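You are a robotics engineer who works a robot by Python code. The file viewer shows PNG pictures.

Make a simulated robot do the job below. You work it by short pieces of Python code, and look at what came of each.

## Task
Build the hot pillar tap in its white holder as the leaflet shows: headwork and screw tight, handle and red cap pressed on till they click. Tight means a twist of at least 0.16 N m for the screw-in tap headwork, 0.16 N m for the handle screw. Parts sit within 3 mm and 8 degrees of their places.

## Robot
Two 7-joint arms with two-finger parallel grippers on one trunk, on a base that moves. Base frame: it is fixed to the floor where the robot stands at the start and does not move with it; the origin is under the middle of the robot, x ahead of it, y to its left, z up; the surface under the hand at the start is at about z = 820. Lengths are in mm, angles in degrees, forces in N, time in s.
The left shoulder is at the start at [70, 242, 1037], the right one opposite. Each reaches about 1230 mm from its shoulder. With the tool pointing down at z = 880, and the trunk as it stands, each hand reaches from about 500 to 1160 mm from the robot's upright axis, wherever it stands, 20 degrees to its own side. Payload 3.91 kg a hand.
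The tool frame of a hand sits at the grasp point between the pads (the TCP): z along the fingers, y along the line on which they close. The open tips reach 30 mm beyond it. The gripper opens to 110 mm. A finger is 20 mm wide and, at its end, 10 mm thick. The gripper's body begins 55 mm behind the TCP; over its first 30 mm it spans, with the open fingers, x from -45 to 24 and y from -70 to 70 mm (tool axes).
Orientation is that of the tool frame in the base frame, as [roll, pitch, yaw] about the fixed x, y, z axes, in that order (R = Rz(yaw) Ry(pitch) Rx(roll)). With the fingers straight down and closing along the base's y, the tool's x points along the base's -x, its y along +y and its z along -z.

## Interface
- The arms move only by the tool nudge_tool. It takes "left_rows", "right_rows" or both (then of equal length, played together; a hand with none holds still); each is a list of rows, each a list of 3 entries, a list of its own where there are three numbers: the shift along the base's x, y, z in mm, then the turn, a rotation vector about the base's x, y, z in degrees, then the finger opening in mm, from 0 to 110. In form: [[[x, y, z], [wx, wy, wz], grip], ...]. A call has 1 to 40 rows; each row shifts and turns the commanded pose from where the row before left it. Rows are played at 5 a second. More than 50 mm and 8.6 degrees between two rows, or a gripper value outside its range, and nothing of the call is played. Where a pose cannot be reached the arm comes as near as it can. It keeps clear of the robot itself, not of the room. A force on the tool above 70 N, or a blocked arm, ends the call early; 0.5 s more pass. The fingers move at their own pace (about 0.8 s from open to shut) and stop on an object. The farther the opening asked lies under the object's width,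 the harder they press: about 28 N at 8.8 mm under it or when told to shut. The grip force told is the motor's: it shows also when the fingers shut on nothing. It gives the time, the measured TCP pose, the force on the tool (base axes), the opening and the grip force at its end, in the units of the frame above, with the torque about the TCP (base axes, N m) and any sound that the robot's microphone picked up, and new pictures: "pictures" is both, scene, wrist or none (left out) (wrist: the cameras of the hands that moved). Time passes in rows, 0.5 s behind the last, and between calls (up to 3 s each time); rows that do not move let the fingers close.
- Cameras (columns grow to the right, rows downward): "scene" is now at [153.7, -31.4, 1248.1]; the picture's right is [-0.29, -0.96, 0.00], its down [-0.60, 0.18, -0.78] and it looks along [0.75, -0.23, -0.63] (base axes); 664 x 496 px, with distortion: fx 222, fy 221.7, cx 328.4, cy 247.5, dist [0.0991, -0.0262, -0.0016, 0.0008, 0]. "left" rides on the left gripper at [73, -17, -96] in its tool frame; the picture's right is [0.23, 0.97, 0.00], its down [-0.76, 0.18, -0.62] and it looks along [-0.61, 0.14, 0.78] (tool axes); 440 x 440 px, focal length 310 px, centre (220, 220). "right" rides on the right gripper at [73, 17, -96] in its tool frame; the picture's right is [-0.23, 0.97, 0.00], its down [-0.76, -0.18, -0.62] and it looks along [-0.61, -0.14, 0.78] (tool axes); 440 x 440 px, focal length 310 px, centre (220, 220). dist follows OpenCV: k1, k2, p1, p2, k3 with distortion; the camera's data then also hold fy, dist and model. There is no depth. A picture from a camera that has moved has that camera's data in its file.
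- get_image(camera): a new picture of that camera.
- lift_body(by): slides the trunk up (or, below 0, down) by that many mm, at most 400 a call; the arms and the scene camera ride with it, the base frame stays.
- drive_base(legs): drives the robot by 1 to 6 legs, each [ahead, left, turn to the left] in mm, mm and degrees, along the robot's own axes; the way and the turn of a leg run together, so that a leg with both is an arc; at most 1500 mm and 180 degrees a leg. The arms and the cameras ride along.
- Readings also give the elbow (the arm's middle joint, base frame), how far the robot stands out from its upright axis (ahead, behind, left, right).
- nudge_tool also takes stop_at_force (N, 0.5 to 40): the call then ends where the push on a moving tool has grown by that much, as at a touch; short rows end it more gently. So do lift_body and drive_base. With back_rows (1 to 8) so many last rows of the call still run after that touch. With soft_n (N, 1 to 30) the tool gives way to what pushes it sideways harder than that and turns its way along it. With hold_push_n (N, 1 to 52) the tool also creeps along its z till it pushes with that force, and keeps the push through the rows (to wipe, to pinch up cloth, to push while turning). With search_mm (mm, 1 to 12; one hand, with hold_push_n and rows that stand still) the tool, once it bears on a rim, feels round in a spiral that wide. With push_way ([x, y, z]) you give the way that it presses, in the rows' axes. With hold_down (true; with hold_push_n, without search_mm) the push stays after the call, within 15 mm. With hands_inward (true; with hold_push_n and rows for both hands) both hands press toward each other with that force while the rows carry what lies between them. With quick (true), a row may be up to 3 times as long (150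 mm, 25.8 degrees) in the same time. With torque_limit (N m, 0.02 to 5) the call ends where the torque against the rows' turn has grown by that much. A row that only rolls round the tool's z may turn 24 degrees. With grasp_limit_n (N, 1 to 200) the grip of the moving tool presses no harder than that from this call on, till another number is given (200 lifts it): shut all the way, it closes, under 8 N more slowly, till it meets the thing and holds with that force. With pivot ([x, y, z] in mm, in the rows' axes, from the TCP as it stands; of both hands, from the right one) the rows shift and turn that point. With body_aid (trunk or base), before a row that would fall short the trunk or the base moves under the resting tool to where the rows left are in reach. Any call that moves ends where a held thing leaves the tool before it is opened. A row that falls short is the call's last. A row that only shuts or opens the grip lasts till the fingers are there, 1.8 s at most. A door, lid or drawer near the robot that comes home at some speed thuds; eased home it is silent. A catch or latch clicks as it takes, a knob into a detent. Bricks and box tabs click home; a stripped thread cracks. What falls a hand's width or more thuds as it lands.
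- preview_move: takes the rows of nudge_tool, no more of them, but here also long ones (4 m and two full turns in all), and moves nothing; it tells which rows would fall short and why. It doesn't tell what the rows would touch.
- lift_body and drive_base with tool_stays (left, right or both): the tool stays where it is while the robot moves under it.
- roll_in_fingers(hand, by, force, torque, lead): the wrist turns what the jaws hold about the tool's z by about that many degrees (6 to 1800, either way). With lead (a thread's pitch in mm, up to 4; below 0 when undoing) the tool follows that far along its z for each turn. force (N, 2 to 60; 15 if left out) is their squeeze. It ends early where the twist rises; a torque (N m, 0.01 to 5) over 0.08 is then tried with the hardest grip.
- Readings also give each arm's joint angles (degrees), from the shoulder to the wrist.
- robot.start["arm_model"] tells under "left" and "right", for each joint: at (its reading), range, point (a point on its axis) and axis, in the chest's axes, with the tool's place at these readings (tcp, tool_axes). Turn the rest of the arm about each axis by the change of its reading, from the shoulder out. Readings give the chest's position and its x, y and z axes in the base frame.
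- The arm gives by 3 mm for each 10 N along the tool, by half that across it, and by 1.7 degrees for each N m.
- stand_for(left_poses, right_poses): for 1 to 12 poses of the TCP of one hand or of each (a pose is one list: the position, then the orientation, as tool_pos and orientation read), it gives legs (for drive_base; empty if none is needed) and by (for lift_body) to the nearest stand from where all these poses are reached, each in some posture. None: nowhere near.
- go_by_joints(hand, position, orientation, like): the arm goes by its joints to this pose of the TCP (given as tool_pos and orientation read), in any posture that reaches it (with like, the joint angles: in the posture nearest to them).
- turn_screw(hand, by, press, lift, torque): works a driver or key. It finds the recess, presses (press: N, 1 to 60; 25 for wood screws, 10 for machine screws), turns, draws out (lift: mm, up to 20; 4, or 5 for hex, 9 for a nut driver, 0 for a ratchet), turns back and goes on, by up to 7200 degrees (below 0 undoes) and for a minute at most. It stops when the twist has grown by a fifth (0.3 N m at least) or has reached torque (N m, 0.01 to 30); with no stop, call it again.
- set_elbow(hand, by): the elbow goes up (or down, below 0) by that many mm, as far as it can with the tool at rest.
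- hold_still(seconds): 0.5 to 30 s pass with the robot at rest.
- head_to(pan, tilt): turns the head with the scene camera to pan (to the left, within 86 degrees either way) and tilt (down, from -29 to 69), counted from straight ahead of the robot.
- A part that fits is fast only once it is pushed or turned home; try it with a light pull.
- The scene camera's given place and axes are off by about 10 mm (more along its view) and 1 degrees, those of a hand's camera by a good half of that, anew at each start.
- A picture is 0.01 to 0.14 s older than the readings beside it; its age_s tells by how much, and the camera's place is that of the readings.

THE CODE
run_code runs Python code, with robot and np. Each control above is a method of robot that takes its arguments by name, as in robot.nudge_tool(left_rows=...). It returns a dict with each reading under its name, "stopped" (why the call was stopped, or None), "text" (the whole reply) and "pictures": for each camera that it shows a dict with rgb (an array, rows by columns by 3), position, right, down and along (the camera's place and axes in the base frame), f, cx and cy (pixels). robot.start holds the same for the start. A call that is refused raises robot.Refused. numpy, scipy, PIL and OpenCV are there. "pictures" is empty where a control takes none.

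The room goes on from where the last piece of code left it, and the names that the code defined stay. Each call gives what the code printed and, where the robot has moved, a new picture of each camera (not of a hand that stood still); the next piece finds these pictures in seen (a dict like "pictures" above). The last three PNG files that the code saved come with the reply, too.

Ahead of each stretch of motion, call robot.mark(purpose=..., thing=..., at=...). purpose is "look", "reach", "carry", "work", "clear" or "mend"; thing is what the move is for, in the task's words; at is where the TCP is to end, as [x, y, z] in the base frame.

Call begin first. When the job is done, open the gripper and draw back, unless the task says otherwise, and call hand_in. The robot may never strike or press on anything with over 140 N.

Request:
begin()

```text
The code runs in /workdir/runs/start0.
clock: 0.0
left_tool_pos: [734.6, 86.4, 1143.3]
left_orientation: [179.8, -0.1, -180.0]
left_wrist_force: [-0.2, 0.6, 0.1]
left_wrist_torque: [0.02, 0.0, -0.01]
left_opening: 110.1
left_grip_force: 0.1
left_joint angles: [98.1, 31.9, -67.3, 98.4, -78.6, 115.3, -109.7]
left_elbow: [540.1, 501.7, 1116.3]
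right_tool_pos: [577.6, -463.5, 1182.0]
right_orientation: [179.9, -0.1, -180.0]
right_wrist_force: [-1.0, -0.2, 0.4]
right_wrist_torque: [0.02, -0.02, 0.0]
right_opening: 110.2
right_grip_force: 0.2
right_joint angles: [-2.9, 123.7, 20.9, 112.5, 127.2, -90.7, 30.1]
right_elbow: [123.4, -685.2, 1346.8]
trunk travel left (down, up): [-482.0, 458.0]
robot x, y, heading: [-0.3, 1.4, -0.1]
stands out: [793.0, 270.0, 590.0, 788.0]
chest position: [7.3, -2.8, 1035.7]
chest axes: [[1.0, 0.0, -0.008], [0.0, 1.0, 0.0022], [0.008, -0.0022, 1.0]]
head pan, tilt: [-17.0, 38.3]
at 0 s; pictures: scene, right, left
```

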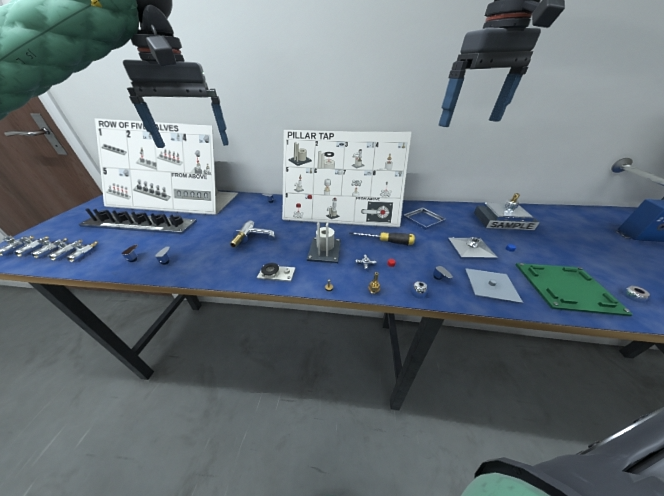

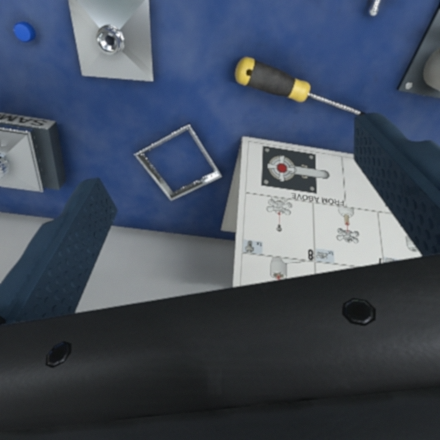

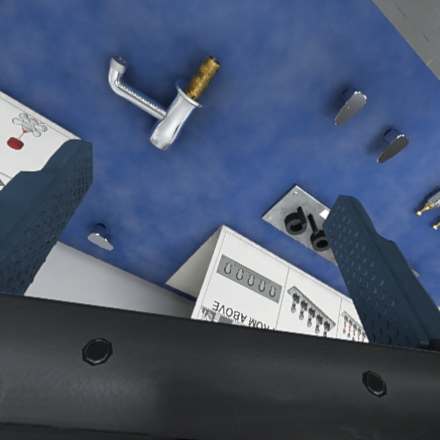

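```python
from PIL import Image
import cv2, os
print(robot.start.keys())
P=robot.start['pictures']
for k,v in P.items():
    print(k,{a:(b if a!='rgb' else b.shape) for a,b in v.items()})
def crop(pic,x0,y0,x1,y1,s,name):
    im=Image.fromarray(pic['rgb'] if isinstance(pic,dict) else pic).crop((x0,y0,x1,y1))
    im=im.resize((int((x1-x0)*s),int((y1-y0)*s)),Image.LANCZOS); im.save(name)
crop(P['scene'],270,120,420,235,8,'leaf.png')
crop(P['scene'],220,205,460,310,6,'parts.png')
crop(P['right'],220,120,440,300,5,'leafr.png')
print(robot.start['arm_model'])
```

```text
dict_keys(['stopped', 'text', 'clock', 'left_tool_pos', 'left_orientation', 'left_wrist_force', 'left_wrist_torque', 'left_opening', 'left_grip_force', 'left_joint angles', 'left_elbow', 'right_tool_pos', 'right_orientation', 'right_wrist_force', 'right_wrist_torque', 'right_opening', 'right_grip_force', 'right_joint angles', 'right_elbow', 'trunk travel left (down, up)', 'robot x, y, heading', 'stands out', 'chest position', 'chest axes', 'head pan, tilt', 'pictures', 'arm_model'])
scene {'position': array([ 153.7,  -31.4, 1248.1]), 'right': array([-2.926e-01, -9.562e-01,  3.000e-04]), 'down': array([-0.5991,  0.1831, -0.7794]), 'along': array([ 0.7453, -0.2283, -0.6265]), 'f': 222.0, 'cx': 328.4, 'cy': 247.5, 'fy': 221.7, 'dist': array([ 0.0991, -0.0262, -0.0016,  0.0008,  0.    ]), 'model': 'radial', 'age_s': 0.024, 'rgb': (496, 664, 3)}
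right {'position': array([ 506.1, -446.3, 1277.4]), 'right': array([0.2274, 0.9738, 0.0015]), 'down': array([ 0.7621, -0.1788,  0.6223]), 'along': array([ 0.6063, -0.1403, -0.7828]), 'f': 310.0, 'cx': 220.0, 'cy': 220.0, 'age_s': 0.025, 'rgb': (440, 440, 3)}
left {'position': array([ 662.5,   71.2, 1239.5]), 'right': array([-2.287e-01,  9.735e-01,  2.000e-04]), 'down': array([0.762 , 0.1789, 0.6224]), 'along': array([ 0.6058,  0.1425, -0.7828]), 'f': 310.0, 'cx': 220.0, 'cy': 220.0, 'age_s': 0.017, 'rgb': (440, 440, 3)}
{'left': {'at': [98.15, 31.94, -67.26, 98.36, -78.61, 115.25, -109.67], 'range': [[-66.0, 170.0], [-23.0, 147.0], [-147.0, 147.0], [2.0, 144.0], [-164.0, 164.0], [-115.0, 115.0], [-172.0, 172.0]], 'point': [[61.7, 158.1, 0.9], [61.7, 244.8, 0.7], [197.8, 330.6, 21.1], [531.2, 502.0, 85.7], [611.9, 381.3, 162.1], [713.1, 92.7, 309.3], [713.9, 92.5, 254.3]], 'axis': [[0.0, -1.0, 0.0022], [-0.1497, 0.0021, 0.9887], [-0.8391, -0.5293, -0.1259], [0.3402, -0.3299, -0.8806], [-0.298, 0.8503, -0.4337], [0.9415, 0.3367, 0.0133], [-0.0152, 0.003, 0.9999]], 'slides': [False, False, False, False, False, False, False], 'tcp': [716.0, 92.1, 119.3], 'tool_axes': [[-0.9999, -0.0002, -0.0152], [-0.0001, 1.0, -0.003], [0.0152, -0.003, -0.9999]]}, 'right': {'at': [-2.95, 123.73, 20.95, 112.52, 127.16, -90.69, 30.09], 'range': [[-66.0, 170.0], [-23.0, 147.0], [-147.0, 147.0], [2.0, 144.0], [-164.0, 164.0], [-115.0, 115.0], [-172.0, 172.0]], 'point': [[61.7, -153.6, 1.6], [61.7, -240.2, 1.8], [65.6, -375.0, 92.0], [109.8, -682.0, 312.2], [262.2, -627.5, 338.7], [555.7, -457.1, 346.7], [556.5, -457.2, 291.7]], 'axis': [[0.0, -1.0, 0.0022], [-0.9991, 0.0001, 0.0434], [0.0241, -0.8305, 0.5565], [-0.3235, 0.5203, 0.7904], [0.8646, 0.502, 0.0235], [0.5019, -0.8649, 0.0105], [0.0151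, -0.0033, -0.9999]], 'slides': [False, False, False, False, False, False, False], 'tcp': [558.5, -457.7, 156.7], 'tool_axes': [[-0.9999, -0.0007, -0.0151], [-0.0006, 1.0, -0.0033], [0.0151, -0.0033, -0.9999]]}}
at 0 s; pictures: leaf.png, parts.png, leafr.png
```

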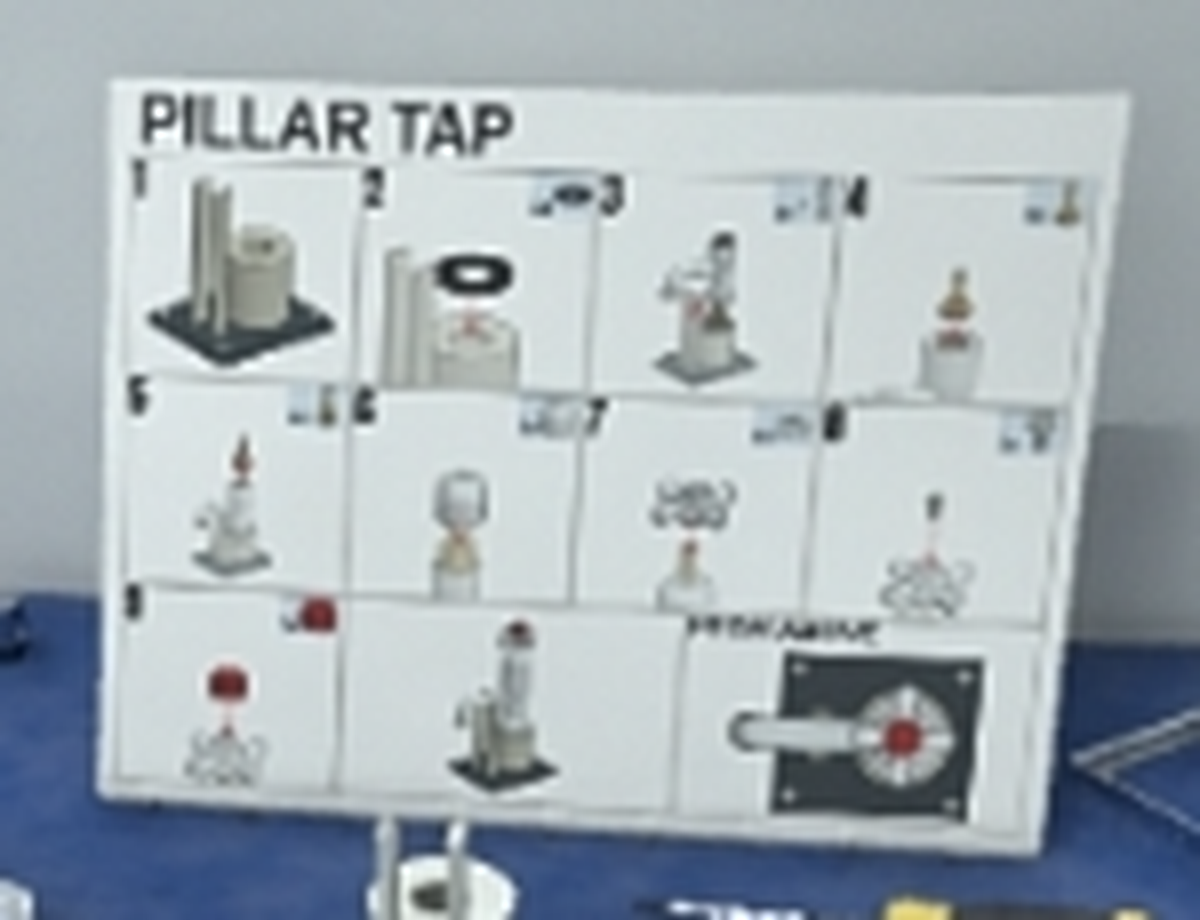

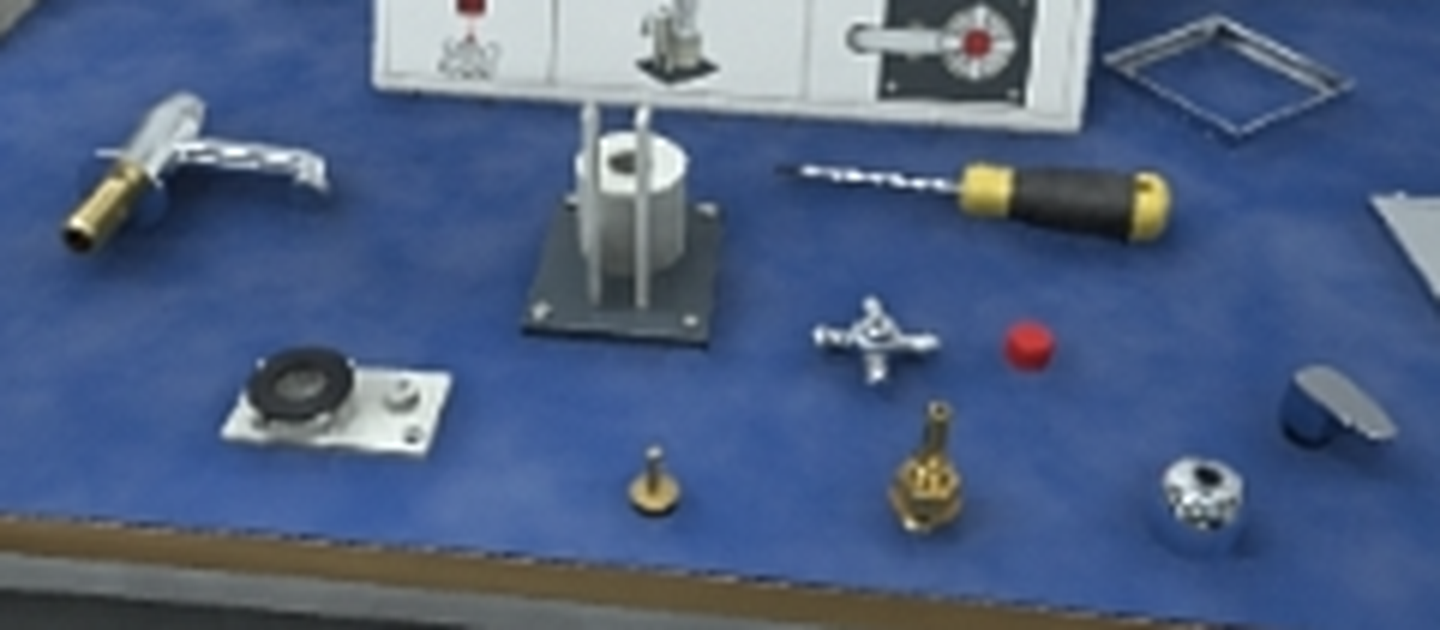

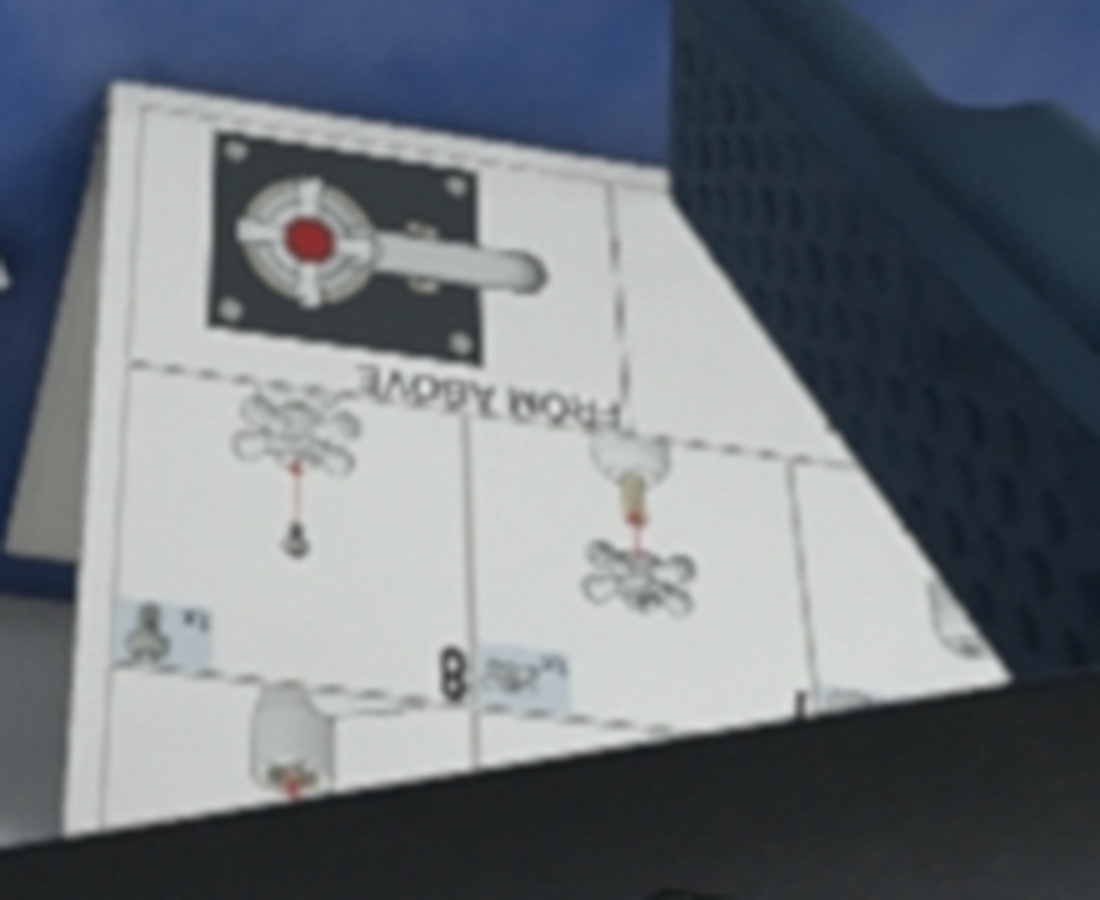

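```python
from scipy.spatial.transform import Rotation as Rot
np.set_printoptions(precision=1,suppress=True,linewidth=160)
def ray(pic,u,v):
    if 'dist' in pic:
        K=np.array([[pic['f'],0,pic['cx']],[0,pic['fy'],pic['cy']],[0,0,1]])
        x,y=cv2.undistortPoints(np.array([[[u,v]]],float),K,np.array(pic['dist']))[0,0]
    else:
        x=(u-pic['cx'])/pic['f'];y=(v-pic['cy'])/pic['f']
    d=np.array(pic['along'])+x*np.array(pic['right'])+y*np.array(pic['down'])
    return np.array(pic['position'],float),d/np.linalg.norm(d)
def onz(pic,u,v,z):
    o,d=ray(pic,u,v); return o+d*(z-o[2])/d[2]
def proj(pic,p):
    p=np.atleast_2d(np.array(p,float))-pic['position']
    X=np.stack([p@pic['right'],p@pic['down'],p@pic['along']],1)
    if 'dist' in pic:
        K=np.array([[pic['f'],0,pic['cx']],[0,pic['fy'],pic['cy']],[0,0,1]])
        r=cv2.projectPoints(X,np.zeros(3),np.zeros(3),K,np.array(pic['dist']))[0][:,0]
    else:
        r=X[:,:2]/X[:,2:]*pic['f']+[pic['cx'],pic['cy']]
    return r if len(r)>1 else r[0]
def tri(obs):
    A=np.zeros((3,3));b=np.zeros(3);rs=[]
    for pic,u,v in obs:
        o,d=ray(pic,u,v);M=np.eye(3)-np.outer(d,d);A+=M;b+=M@o;rs.append((o,M))
    p=np.linalg.solve(A,b)
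    return p,[round(float(np.linalg.norm(M@(p-o))),1) for o,M in rs]
def avg(cam,n=6):
    ims=[]
    for i in range(n):
        r=robot.get_image(camera=cam); p=r['pictures'][cam] if 'pictures' in r else r
        ims.append(p['rgb'].astype(float))
    p=dict(p);p['rgb']=np.mean(ims,0).round().astype(np.uint8);return p
S0=avg('scene');L0=avg('left');R0=avg('right')
for n,(u,v) in dict(holderFL=(307.5,260),holderFR=(338,262),washer=(270,270),screw=(287,271),jumper=(329,288),head=(374.5,290),shroud=(420,293),handle=(366,263),cap=(391.5,264),drvtip=(350,233.5),drvend=(415,240),tail=(233,244),top=(251,222),spout=(273,236),leafBL=(282,219.5),leafBR=(400,227)).items():
    print(n,onz(S0,u,v,820))
print(tri([(S0,400,226.5),(R0,243,137)]))
print(tri([(S0,415,239.5),(R0,236,68)]))
print(tri([(S0,233,244),(L0,214,58)]))
print(tri([(S0,511,246),(R0,24,32)]))
crop(L0,90,30,250,170,7,'body.png')
crop(S0,240,205,440,305,7,'parts.png')
crop(R0,220,0,440,150,6,'drv.png')
print(robot.get_image(camera='scene').get('clock'))
```

```text
holderFL [ 625.6 -113.1  820. ]
holderFR [ 591.9 -194.2  820. ]
washer [615.8  -7.1 820. ]
screw [598.4 -50.3 820. ]
jumper [ 507.6 -141.4  820. ]
head [ 469.1 -247.1  820. ]
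shroud [ 430.2 -347.4  820. ]
handle [ 565.  -268.4  820. ]
cap [ 540.8 -334.4  820. ]
drvtip [ 713.3 -278.1  820. ]
drvend [ 618.9 -460.4  820. ]
tail [765.3  89.3 820. ]
top [880.7  32.5 820. ]
spout [773.2 -31.8 820. ]
leafBL [867.2 -73.9 820. ]
leafBR [ 698.5 -455.3  820. ]
(array([ 706.4, -457.7,  818.3]), [2.7, 2.7])
(array([ 605.5, -447.3,  834.4]), [0.1, 0.1])
(array([739. ,  83.1, 838.5]), [1.0, 1.0])
(array([ 507.2, -697.8,  824.6]), [1.3, 1.3])
None
at 0 s; pictures: body.png, parts.png, drv.png
```

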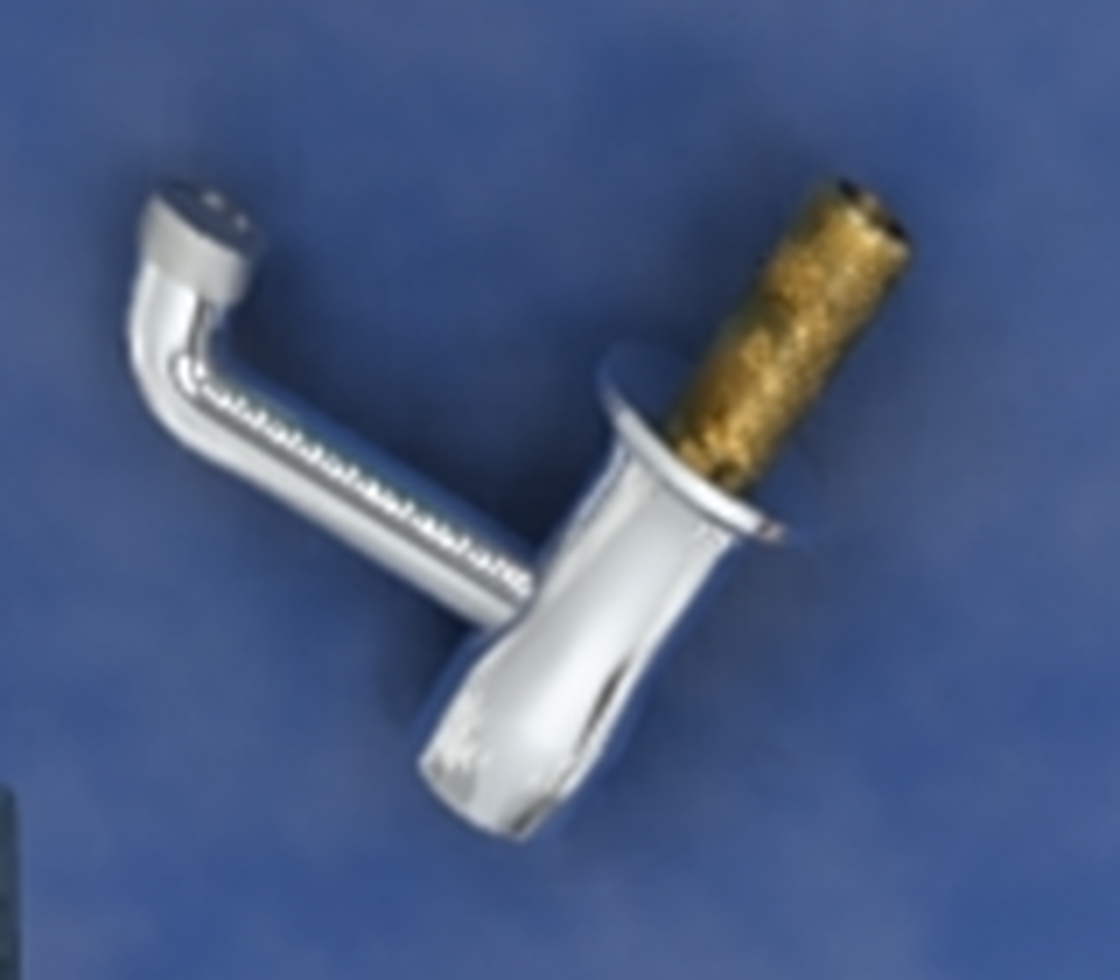

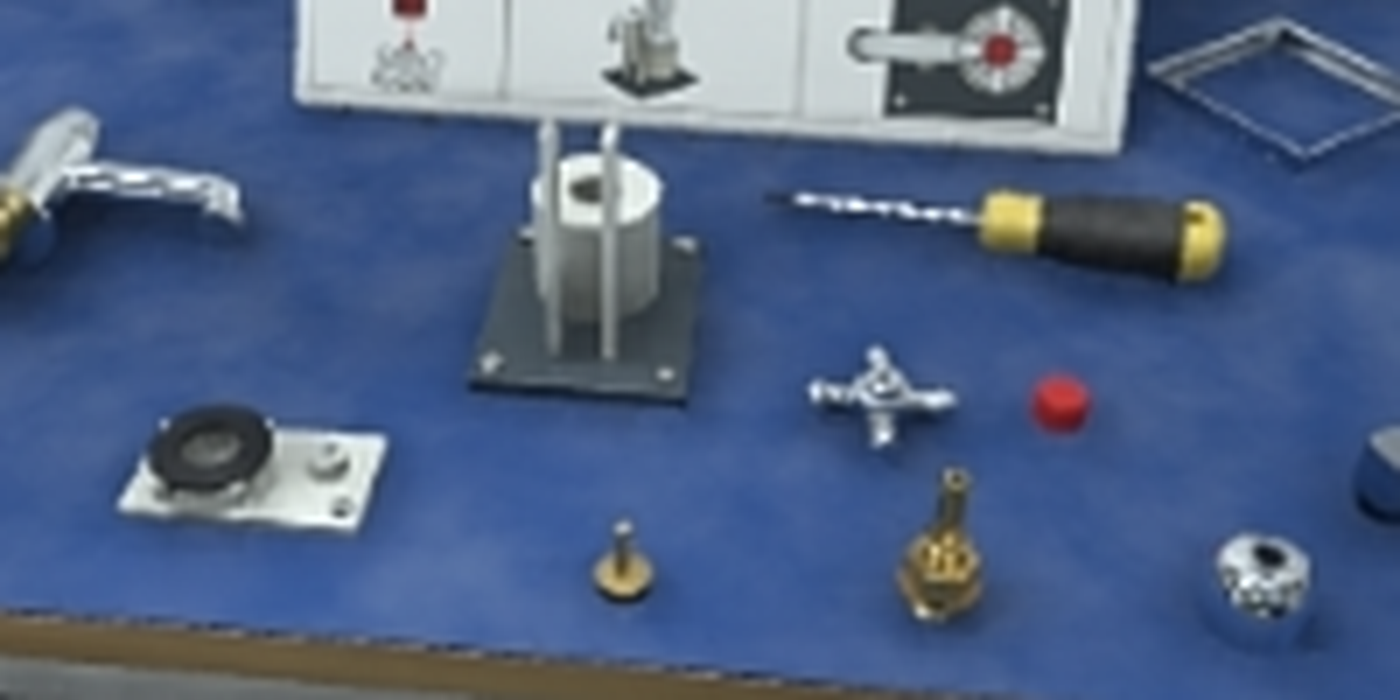

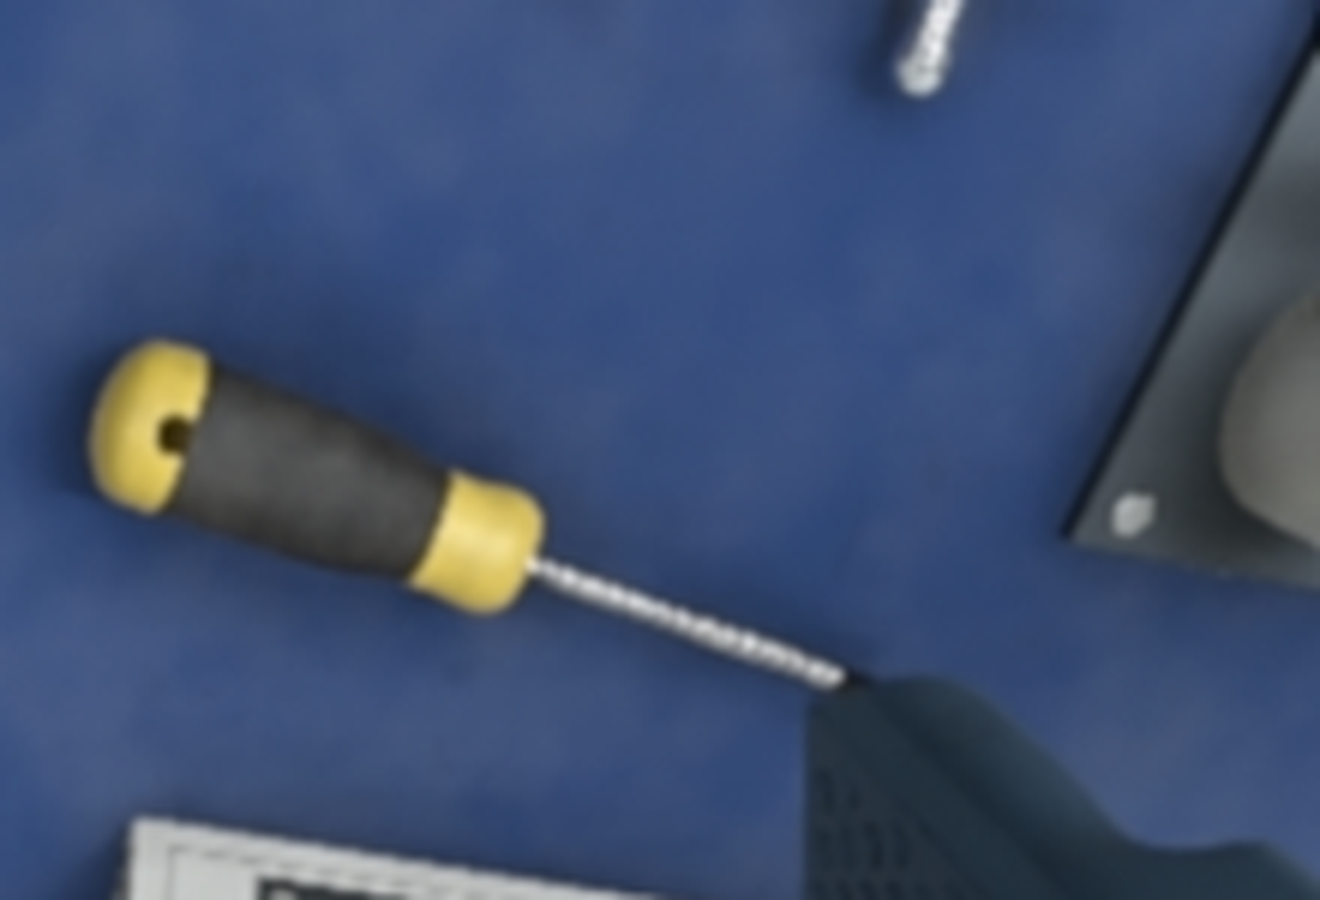

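```python
def Rof(o): return Rot.from_euler('xyz',o,degrees=True)
def Rdown(yaw): # yaw 0 = start pose (tool x toward -X)
    return Rot.from_euler('z',yaw,degrees=True)*Rof([180,0,180])
def eul(R): return [float(x) for x in R.as_euler('xyz',degrees=True)]
for z in (870,880,890): print(onz(S0,325.3,231.5,z))
print(onz(R0,398,90,820),onz(R0,408.7,85.5,827),tri([(S0,337.6,239.5),(R0,408.4,85.3)]))
print('edge',onz(S0,220,291,820),onz(S0,425,309.5,820))
print('leaf top',onz(S0,283.5,130,1050),onz(S0,283.5,130,1080),onz(S0,283.5,130,1110),onz(S0,411,132,1080))
H=[665,-178]
rp=[[505,-141,860]+eul(Rdown(0)),[465,-245,865]+eul(Rdown(0)),[428,-345,860]+eul(Rdown(0)),[560,-265,855]+eul(Rdown(20)),[537,-332,852]+eul(Rdown(0)),H+[980]+eul(Rdown(0)),H+[1180]+eul(Rdown(0))]
lp=[[598,-7,860]+eul(Rdown(-22)),H+[910]+eul(Rdown(-22)),H+[1050]+eul(Rdown(-22)),[650,-370,850]+eul(Rdown(-112))]
print(robot.stand_for(left_poses=lp,right_poses=rp))
st=robot.start
def prev(hand,wps,st):
    p=np.array(st[hand+'_tool_pos']);R=Rof(st[hand+'_orientation']);rows=[]
    for q,Q in wps:
        rows.append([list(map(float,np.array(q)-p)),list(map(float,(Q*R.inv()).as_rotvec(degrees=True))),60]);p=np.array(q,float);R=Q
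    return robot.preview_move(**{hand+'_rows':rows})
for x in rp: print(x[:3],prev('right',[(x[:3],Rof(x[3:]))],st))
for x in lp: print(x[:3],prev('left',[(x[:3],Rof(x[3:]))],st))
```

```text
[ 679.2 -182.7  870. ]
[ 665.3 -178.7  880. ]
[ 651.4 -174.7  890. ]
[ 689.1 -229.7  820. ] [ 683.4 -219.3  827. ] (array([ 680.8, -222.5,  831. ]), [0.8, 0.8])
edge [578.2 113.9 820. ] [ 386.7 -329.4  820. ]
leaf top [1129.9 -149.4 1050. ] [ 982.1 -131.6 1080. ] [ 834.2 -113.7 1110. ] [ 827.1 -506.  1080. ]
{'stopped': None, 'text': 'legs: [[-75.0, -75.0, 0.0]]\nby: 0.0', 'legs': [[-75.0, -75.0, 0.0]], 'by': 0.0, 'pictures': {}}
[505, -141, 860] {'stopped': None, 'text': 'every row is in reach', 'every row is in reach': '', 'pictures': {}}
[465, -245, 865] {'stopped': None, 'text': 'every row is in reach', 'every row is in reach': '', 'pictures': {}}
[428, -345, 860] {'stopped': None, 'text': 'right hand would fall short: row 1 (row 1: joint 4 at its end (1 is at the shoulder); short by 44.0 mm and 0.0 degrees; the last pose is in reach with the trunk moved by -150.0 mm; with body_aid the robot looks for a place from which the rows are in reach)', 'right hand would fall short': 'row 1 (row 1: joint 4 at its end (1 is at the shoulder); short by 44.0 mm and 0.0 degrees; the last pose is in reach with the trunk moved by -150.0 mm; with body_aid the robot looks for a place from which the rows are in reach)', 'pictures': {}}
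[560, -265, 855] {'stopped': None, 'text': 'every row is in reach', 'every row is in reach': '', 'pictures': {}}
[537, -332, 852] {'stopped': None, 'text': 'every row is in reach', 'every row is in reach': '', 'pictures': {}}
[665, -178, 980] {'stopped': None, 'text': 'every row is in reach', 'every row is in reach': '', 'pictures': {}}
[665, -178, 1180] {'stopped': None, 'text': 'every row is in reach', 'every row is in reach': '', 'pictures': {}}
[598, -7, 860] {'stopped': None, 'text': 'every row is in reach', 'every row is in reach': '', 'pictures': {}}
[665, -178, 910] {'stopped': None, 'text': 'every row is in reach', 'every row is in reach': '', 'pictures': {}}
[665, -178, 1050] {'stopped': None, 'text': 'every row is in reach', 'every row is in reach': '', 'pictures': {}}
[650, -370, 850] {'stopped': None, 'text': 'left hand would fall short: row 1 (row 1: joint 7 at its end (1 is at the shoulder); short by 159.0 mm and 33.0 degrees; another posture of the arm reaches the last pose; with body_aid the robot looks for a place from which the rows are in reach)', 'left hand would fall short': 'row 1 (row 1: joint 7 at its end (1 is at the shoulder); short by 159.0 mm and 33.0 degrees; another posture of the arm reaches the last pose; with body_aid the robot looks for a place from which the rows are in reach)', 'pictures': {}}
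at 0 s; pictures: scene
```

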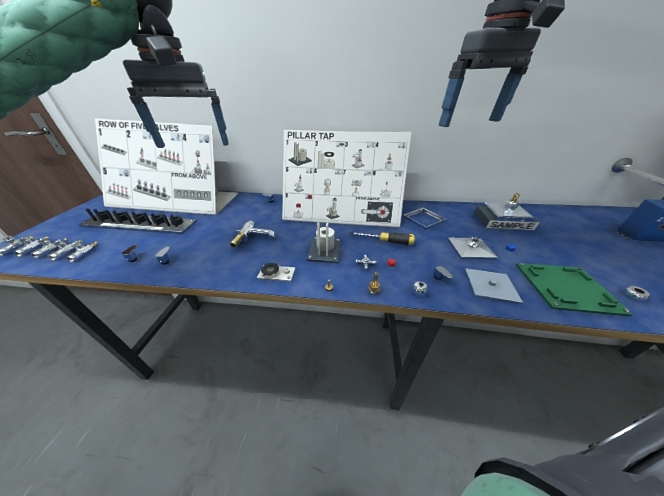

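```python
def Rax(x=None,y=None,z=None):
    n=lambda v:np.array(v,float)/np.linalg.norm(v)
    z=n(z)
    if y is not None:
        y=n(np.array(y)-z*(z@np.array(y)));x=np.cross(y,z)
    else:
        x=n(np.array(x)-z*(z@np.array(x)));y=np.cross(z,x)
    return Rot.from_matrix(np.stack([x,y,z],1))
def rv(v): return Rot.from_rotvec(np.array(v,float),degrees=True)
# body rotation lying -> upright (table frame)
def Bframe(a,s):
    a=np.array(a,float);a/=np.linalg.norm(a);s=np.array(s,float);s-=a*(a@s);s/=np.linalg.norm(s)
    return Rot.from_matrix(np.stack([s,np.cross(a,s),a],1))
Q=Bframe([0,0,1],[-1,0,0])*Bframe([1,0,0],[0,-1,0]).inv()
for th in (0,15,30,45):
  for sg in (1,-1):
    t=np.radians(th);G=Rax(y=[0,sg,0],z=[-np.sin(t),0,-np.cos(t)])
    wps=[([552,230,860],Rdown(0)),([681,100,910],Rdown(0)),([720,250,1000],Rdown(0 if sg>0 else 90)),([750,365,845],G),([750,365,950],G),([681,100,1050],Q*G),([681,100,940],Q*G)]
    print(th,sg,prev('left',wps,st)['text'])
for yw in (90,-90):
    print(yw,prev('left',[([563,188,860],Rdown(0)),([681,100,1050],Rdown(0)),([740,-80,850],Rdown(yw)),([700,-80,1050],Rdown(yw))],st)['text'])
for xx in ([0,0,1],[-1,0,0],[0,0,-1]):
    print(xx,prev('right',[([520,70,860],Rdown(0)),([524,-41,860],Rdown(0)),([530,-148,860],Rdown(0)),([681,100,1050],Rdown(0)),([700,-140,1050],Rax(x=xx,z=[0,1,0])),([681,100,1200],Rdown(0))],st)['text'])
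```

```text
0 1 left hand would fall short: row 6, 7 (row 6: joint 7 at its end (1 is at the shoulder); short by 115.0 mm and 47.0 degrees; another posture of the arm reaches the last pose; with body_aid the robot looks for a place from which the rows are in reach)
0 -1 every row is in reach
15 1 left hand would fall short: row 6, 7 (row 6: joint 7 at its end (1 is at the shoulder); short by 103.0 mm and 43.0 degrees; another posture of the arm reaches the last pose; with body_aid the robot looks for a place from which the rows are in reach)
15 -1 every row is in reach
30 1 left hand would fall short: row 6, 7 (row 6: joint 6, 7 at its end (1 is at the shoulder); short by 97.0 mm and 41.0 degrees; another posture of the arm reaches the last pose; with body_aid the robot looks for a place from which the rows are in reach)
30 -1 every row is in reach
45 1 left hand would fall short: row 6, 7 (row 6: joint 6, 7 at its end (1 is at the shoulder); short by 94.0 mm and 39.0 degrees; another posture of the arm reaches the last pose; with body_aid the robot looks for a place from which the rows are in reach)
45 -1 every row is in reach
90 every row is in reach
-90 left hand would fall short: row 3, 4 (row 3: joint 7 at its end (1 is at the shoulder); short by 64.0 mm and 20.0 degrees; another posture of the arm reaches the last pose; with body_aid the robot looks for a place from which the rows are in reach)
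[0, 0, 1] right hand would fall short: row 1, 2, 4, 5, 6 (row 1: joint 1, 2 at its end (1 is at the shoulder); short by 109.0 mm and 0.0 degrees; the last pose is in reach with the trunk moved by -200.0 mm; with body_aid the robot looks for a place from which the rows are in reach)
[-1, 0, 0] right hand would fall short: row 1, 2, 4, 5, 6 (row 1: joint 1, 2 at its end (1 is at the shoulder); short by 109.0 mm and 0.0 degrees; the last pose is in reach with the trunk moved by -200.0 mm; with body_aid the robot looks for a place from which the rows are in reach)
[0, 0, -1] right hand would fall short: row 1, 2, 4, 5, 6 (row 1: joint 1, 2 at its end (1 is at the shoulder); short by 109.0 mm and 0.0 degrees; the last pose is in reach with the trunk moved by -200.0 mm; with body_aid the robot looks for a place from which the rows are in reach)
at 0 s; pictures: scene
```

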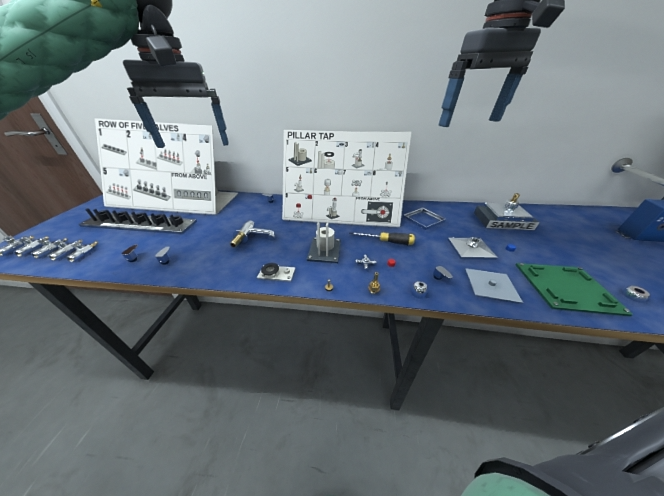

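```python
TY=-23.3
T=Rot.from_euler('z',TY,degrees=True)
def test(dx,dy,dth):
    B=Rot.from_euler('z',dth,degrees=True)
    f=lambda w:[(B.inv().apply(T.apply(p)-[dx,dy,0]),B.inv()*T*R) for p,R in w]
    print('STAND',dx,dy,dth)
    for th,sg in ((30,1),(45,1),(30,-1),(45,-1)):
        t=np.radians(th);G=Rax(y=[0,sg,0],z=[-np.sin(t),0,-np.cos(t)])
        y0=20 if sg>0 else 90
        wps=[([552,230,860],Rdown(y0)),([681,100,910],Rdown(y0)),([720,250,1000],Rdown(y0)),([750,365,845],G),([750,365,950],G),([681,100,1050],Q*G),([681,100,940],Q*G)]
        print(' body',th,sg,prev('left',f(wps),st)['text'][:130])
    print(' drv',prev('left',f([([563,188,860],Rdown(20)),([681,100,1050],Rdown(20)),([740,-80,850],Rdown(90)),([700,-80,1050],Rdown(90))]),st)['text'][:130])
    for xx in ([0,0,1],[-1,0,0],[1,0,0]):
        print(' R',xx,prev('right',f([([520,70,860],Rdown(20)),([681,100,980],Rdown(20)),([524,-41,860],Rdown(20)),([681,100,1000],Rdown(20)),([530,-148,860],Rdown(20)),([681,100,1050],Rdown(20)),([700,-140,1050],Rax(x=xx,z=[0,1,0])),([681,100,1200],Rdown(20))]),st)['text'][:130])
for s in ((0,0,0),(-75,0,0),(-100,0,0),(-75,-75,0),(-60,20,-10)): test(*s)
```

```text
STAND 0 0 0
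 body 30 1 left hand would fall short: row 6, 7 (row 6: joint 7 at its end (1 is at the shoulder); short by 138.0 mm and 56.0 degrees; anothe
 body 45 1 left hand would fall short: row 6, 7 (row 6: joint 6, 7 at its end (1 is at the shoulder); short by 138.0 mm and 57.0 degrees; ano
 body 30 -1 every row is in reach
 body 45 -1 every row is in reach
 drv every row is in reach
 R [0, 0, 1] right hand would fall short: row 5, 7 (row 5: joint 4 at its end (1 is at the shoulder); short by 41.0 mm and 0.0 degrees; another
 R [-1, 0, 0] right hand would fall short: row 5 (row 5: joint 4 at its end (1 is at the shoulder); short by 41.0 mm and 0.0 degrees; another po
 R [1, 0, 0] right hand would fall short: row 5 (row 5: joint 4 at its end (1 is at the shoulder); short by 41.0 mm and 0.0 degrees; another po
STAND -75 0 0
 body 30 1 left hand would fall short: row 6, 7 (row 6: joint 6, 7 at its end (1 is at the shoulder); short by 181.0 mm and 75.0 degrees; ano
 body 45 1 left hand would fall short: row 5, 6, 7 (row 5: joint 6, 7 at its end (1 is at the shoulder); short by 71.0 mm and 1.0 degrees; an
 body 30 -1 every row is in reach
 body 45 -1 left hand would fall short: row 5 (row 5: joint 3, 6 at its end (1 is at the shoulder); short by 46.0 mm and 0.0 degrees; another 
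 drv every row is in reach
 R [0, 0, 1] right hand would fall short: row 7, 8 (row 7: joint 1, 5 at its end (1 is at the shoulder); short by 50.0 mm and 29.0 degrees; ano
 R [-1, 0, 0] right hand would fall short: row 7 (row 7: joint 1, 5 at its end (1 is at the shoulder); short by 22.0 mm and 10.0 degrees; anothe
 R [1, 0, 0] every row is in reach
STAND -100 0 0
 body 30 1 left hand would fall short: row 6, 7 (row 6: joint 6, 7 at its end (1 is at the shoulder); short by 193.0 mm and 80.0 degrees; ano
 body 45 1 left hand would fall short: row 4, 5, 6, 7 (row 4: joint 6, 7 at its end (1 is at the shoulder); short by 13.0 mm and 4.0 degrees;
 body 30 -1 every row is in reach
 body 45 -1 left hand would fall short: row 4, 5 (row 4: joint 3, 6 at its end (1 is at the shoulder); short by 6.0 mm and 3.0 degrees; anothe
 drv every row is in reach
 R [0, 0, 1] right hand would fall short: row 7, 8 (row 7: joint 1, 5 at its end (1 is at the shoulder); short by 54.0 mm and 31.0 degrees; ano
 R [-1, 0, 0] right hand would fall short: row 7, 8 (row 7: joint 1, 5 at its end (1 is at the shoulder); short by 29.0 mm and 11.0 degrees; ano
 R [1, 0, 0] every row is in reach
STAND -75 -75 0
 body 30 1 left hand would fall short: row 6, 7 (row 6: joint 6, 7 at its end (1 is at the shoulder); short by 191.0 mm and 79.0 degrees; ano
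 body 45 1 left hand would fall short: row 5, 6, 7 (row 5: joint 6, 7 at its end (1 is at the shoulder); short by 82.0 mm and 0.0 degrees; an
 body 30 -1 every row is in reach
 body 45 -1 every row is in reach
 drv every row is in reach
 R [0, 0, 1] right hand would fall short: row 7, 8 (row 7: joint 1, 5 at its end (1 is at the shoulder); short by 50.0 mm and 29.0 degrees; ano
 R [-1, 0, 0] right hand would fall short: row 7 (row 7: joint 1, 5 at its end (1 is at the shoulder); short by 22.0 mm and 9.0 degrees; another
 R [1, 0, 0] every row is in reach
STAND -60 20 -10
 body 30 1 left hand would fall short: row 6, 7 (row 6: joint 6, 7 at its end (1 is at the shoulder); short by 144.0 mm and 60.0 degrees; ano
 body 45 1 left hand would fall short: row 6, 7 (row 6: joint 6, 7 at its end (1 is at the shoulder); short by 151.0 mm and 63.0 degrees; ano
 body 30 -1 every row is in reach
 body 45 -1 every row is in reach
 drv every row is in reach
 R [0, 0, 1] right hand would fall short: row 2, 6, 7, 8 (row 2: joint 1, 2 at its end (1 is at the shoulder); short by 11.0 mm and 0.0 degrees
 R [-1, 0, 0] right hand would fall short: row 2, 6, 7, 8 (row 2: joint 1, 2 at its end (1 is at the shoulder); short by 11.0 mm and 0.0 degrees
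 R [1, 0, 0] right hand would fall short: row 2, 6, 8 (row 2: joint 1, 2 at its end (1 is at the shoulder); short by 11.0 mm and 0.0 degrees; a
at 0 s; pictures: scene
```

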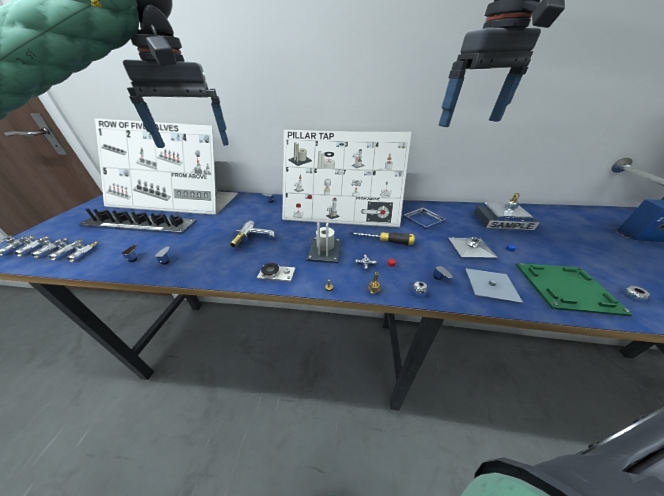

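```python
from scipy.spatial.transform import Slerp
print(prev('left',[([428,-345,950],Rdown(0)),([428,-345,860],Rdown(0))],st)['text'])
ST=dict(robot.start); GR={'left':110,'right':110}; LOG=[]
def upd(r,show=True,hands=('left','right')):
    global ST
    ST.update({k:v for k,v in r.items() if k!='pictures'})
    if show:
        print('t',r.get('clock'),'stopped:',r.get('stopped'))
        for h in hands:
            if h+'_tool_pos' in r: print(h,'pos',r[h+'_tool_pos'],'ori',r[h+'_orientation'],'F',r[h+'_wrist_force'],'M',r[h+'_wrist_torque'],'open',r[h+'_opening'],'gf',r[h+'_grip_force'],'\n   q',r[h+'_joint angles'],'elbow',r[h+'_elbow'])
        for k,v in r.items():
            if k not in robot.start: print('  *',k,v)
    return r
def pose(h): return np.array(ST[h+'_tool_pos'],float),Rof(ST[h+'_orientation'])
def path(h,wps,v=40,w=7.5,n=None,blend=2,start=None):
    """wps: (pos,R,grip); rounded corners, eased ends"""
    p0,R0_=start or pose(h)
    ps=[p0];Rs=[R0_];gs=[GR[h]]
    for p,R,g in wps:
        ps.append(ps[-1] if p is None else np.array(p,float));Rs.append(Rs[-1] if R is None else R);gs.append(gs[-1] if g is None else g)
    ts=[0]
    for i in range(1,len(ps)):
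        ts.append(ts[-1]+max(np.linalg.norm(ps[i]-ps[i-1])/v,np.degrees((Rs[i]*Rs[i-1].inv()).magnitude())/w,1e-3))
    ts=np.array(ts);L=ts[-1]
    N=n or int(np.ceil(L+1.5))
    k=np.arange(N)+0.5; sp=np.minimum(1,np.minimum(k,N-k)/1.5); s=np.concatenate([[0],np.cumsum(sp)]);s=s/s[-1]*L
    sl=Slerp(ts,Rot.concatenate(Rs));ps=np.array(ps)
    P_=[];Q_=[];G_=[]
    for x in s:
        hw=min(blend/2,x,L-x); xs=np.clip(np.linspace(x-hw,x+hw,9),0,L)
        P_.append(np.array([np.interp(xs,ts,ps[:,j]).mean() for j in range(3)]));Q_.append(sl(xs).mean());G_.append(float(np.interp(x,ts,gs)))
    # grip: step to the segment's end value (small steps are not made)
    G_=[gs[min(len(gs)-1,max(1,int(np.searchsorted(ts,x-1e-9))))] for x in s]
    return [[[float(a) for a in P_[i+1]-P_[i]],[float(a) for a in (Q_[i+1]*Q_[i].inv()).as_rotvec(degrees=True)],float(G_[i+1])] for i in range(N)]
def play(h,rows,check=True,**kw):
    if check:
        t=robot.preview_move(**{h+'_rows':rows[:40]})['text']
        if 'every row' not in t: raise RuntimeError(t)
    for i in range(0,len(rows),40):
        r=robot.nudge_tool(**{h+'_rows':rows[i:i+40]},**kw)
        GR[h]=rows[i:i+40][-1][2]; upd(r,hands=(h,))
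        if r['stopped']: break
    return r
def go(h,wps,v=40,w=7.5,blend=2,**kw): return play(h,path(h,wps,v,w,blend=blend),**kw)
def grip(h,g,n=1,**kw): return play(h,[[[0,0,0],[0,0,0],g]]*n,check=False,**kw)
V={}
def snap(name,cam,n=6):
    p=avg(cam,n);p['cam']=cam
    if cam!='scene':
        p['tp'],p['tR']=pose(cam);p['open']=ST[cam+'_opening']
    V[name]=p;return p
snap('S0','scene');snap('L0','left');snap('R0','right')
def mark(pu,th,at): robot.mark(purpose=pu,thing=th,at=[float(x) for x in at])
W=onz(S0,270,269,835);print(W)
mark('reach','black base washer',[W[0],W[1],862])
go('left',[([W[0],W[1],965],Rdown(TY+75),75)])
snap('L1','left');crop(V['L1'],0,0,440,440,2.5,'a.png')
```

```text
every row is in reach
[603.4  -8.3 835. ]
t 3.0 stopped: None
left pos [601.2, -7.2, 964.5] ori [-180.0, 0.0, -128.4] F [0.6, 0.2, -0.1] M [-0.03, 0.0, 0.0] open 75.0 gf 0.2 
   q [104.8, 31.4, -91.7, 119.3, -76.6, 89.0, -40.7] elbow [534.3, 492.2, 1158.9]
  * left joints allow a turn about the tool's z of [130.0, -250.0]
at 3 s; pictures: scene, left, a.png
```

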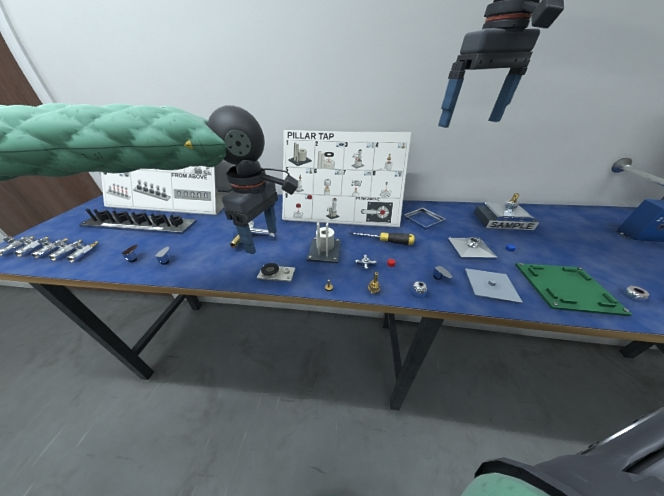

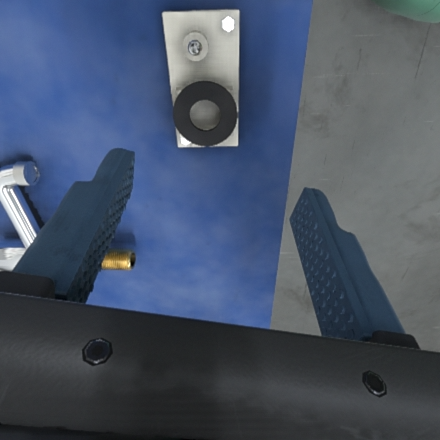

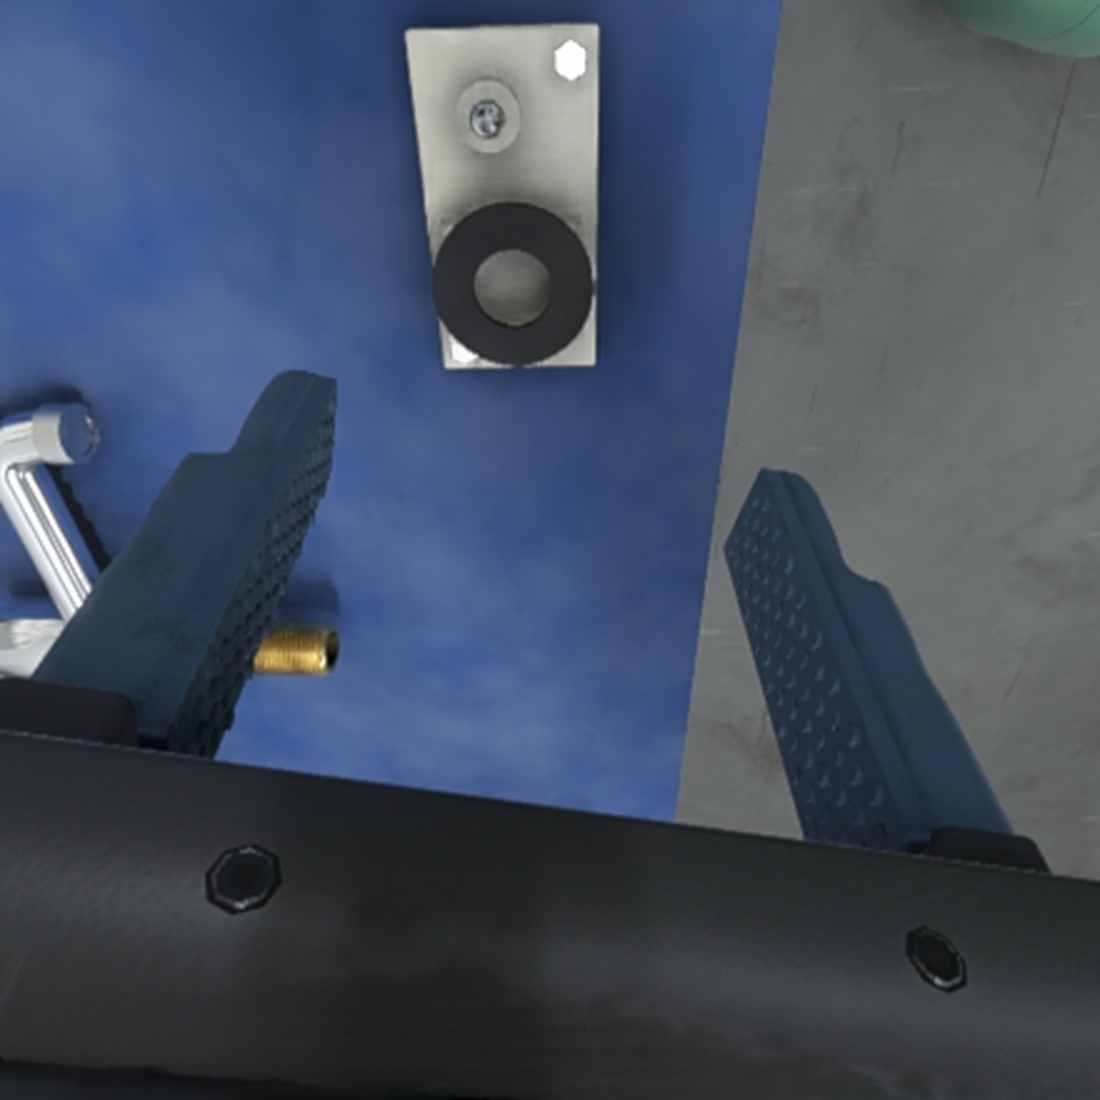

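```python
from PIL import ImageDraw
def view(pic,box,s,name,pts=(),curves=(),gamma=1,step=10):
    x0,y0,x1,y1=box
    a=pic['rgb']
    if gamma!=1: a=(255*(a/255.)**gamma).astype(np.uint8)
    im=Image.fromarray(a).crop(box).resize((int((x1-x0)*s),int((y1-y0)*s)),Image.BICUBIC)
    d=ImageDraw.Draw(im);f=lambda u,v:((u-x0+.5)*s,(v-y0+.5)*s)
    for u in range(int(np.ceil(x0/step)*step),x1,step):
        X=f(u,0)[0];d.line([(X,0),(X,8)],fill=(255,255,0));d.text((X+2,8),str(u),fill=(255,255,0))
    for v in range(int(np.ceil(y0/step)*step),y1,step):
        Y=f(0,v)[1];d.line([(0,Y),(8,Y)],fill=(255,255,0));d.text((10,Y-5),str(v),fill=(255,255,0))
    for u,v in pts:
        X,Y=f(u,v);d.line([(X-5,Y),(X+5,Y)],fill=(255,0,0));d.line([(X,Y-5),(X,Y+5)],fill=(255,0,0))
    cols=[(255,0,0),(0,255,0),(255,0,255),(0,255,255),(255,160,0)]
    for i,c in enumerate(curves): d.line([f(*q) for q in c],fill=cols[i%5])
    im.save(name);return im
def toolpt(pic,q): return pic['tp']+pic['tR'].apply(q)
for k in ('L0','L1','R0'):
    p=V[k];print(k,p['tR'].inv().apply(p['position']-p['tp']),[np.round(p['tR'].inv().apply(p[a]),4).tolist() for a in ('right','down','along')])
p=V['L1'];o=p['open']/2
cv=[proj(p,toolpt(p,[[10,s*o,-30],[10,s*o,30],[-10,s*o,30],[-10,s*o,-30]])) for s in (1,-1)]
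view(p,(60,130,380,330),4,'a.png',curves=cv,gamma=.6,step=20)
view(p,(150,0,260,160),7,'b.png')
print(tri([(S0,270,268.5),(p,204.7,113)]))
print(tri([(S0,257,278),(p,238,146)]),tri([(S0,290.5,280.3),(p,239,9)]),tri([(S0,295,266.7),(p,162,11.5)]))
print(tri([(L0,214,58),(p,132,260),(S0,233,244)]))
```

```text
L0 [ 72.3 -14.9 -96.1] [[0.2287, 0.9735, 0.0036], [-0.7609, 0.1811, -0.6231], [-0.6072, 0.1398, 0.7822]]
L1 [ 73.1 -17.7 -96.4] [[0.2282, 0.9736, 0.0006], [-0.7612, 0.1789, -0.6233], [-0.607, 0.1418, 0.782]]
R0 [ 71.7  17.4 -95.2] [[-0.2274, 0.9738, -0.0002], [-0.761, -0.1777, -0.6239], [-0.6077, -0.1417, 0.7815]]
(array([615.3,  -6.7, 826.7]), [1.4, 1.4])
(array([603.8,  31.7, 814.8]), [3.6, 3.6]) (array([566.4, -53.7, 815.2]), [0.3, 0.3]) (array([612.8, -74.1, 816.2]), [0.2, 0.2])
(array([738.1,  83.9, 844.7]), [1.9, 5.3, 4.7])
at 3 s; pictures: a.png, b.png
```

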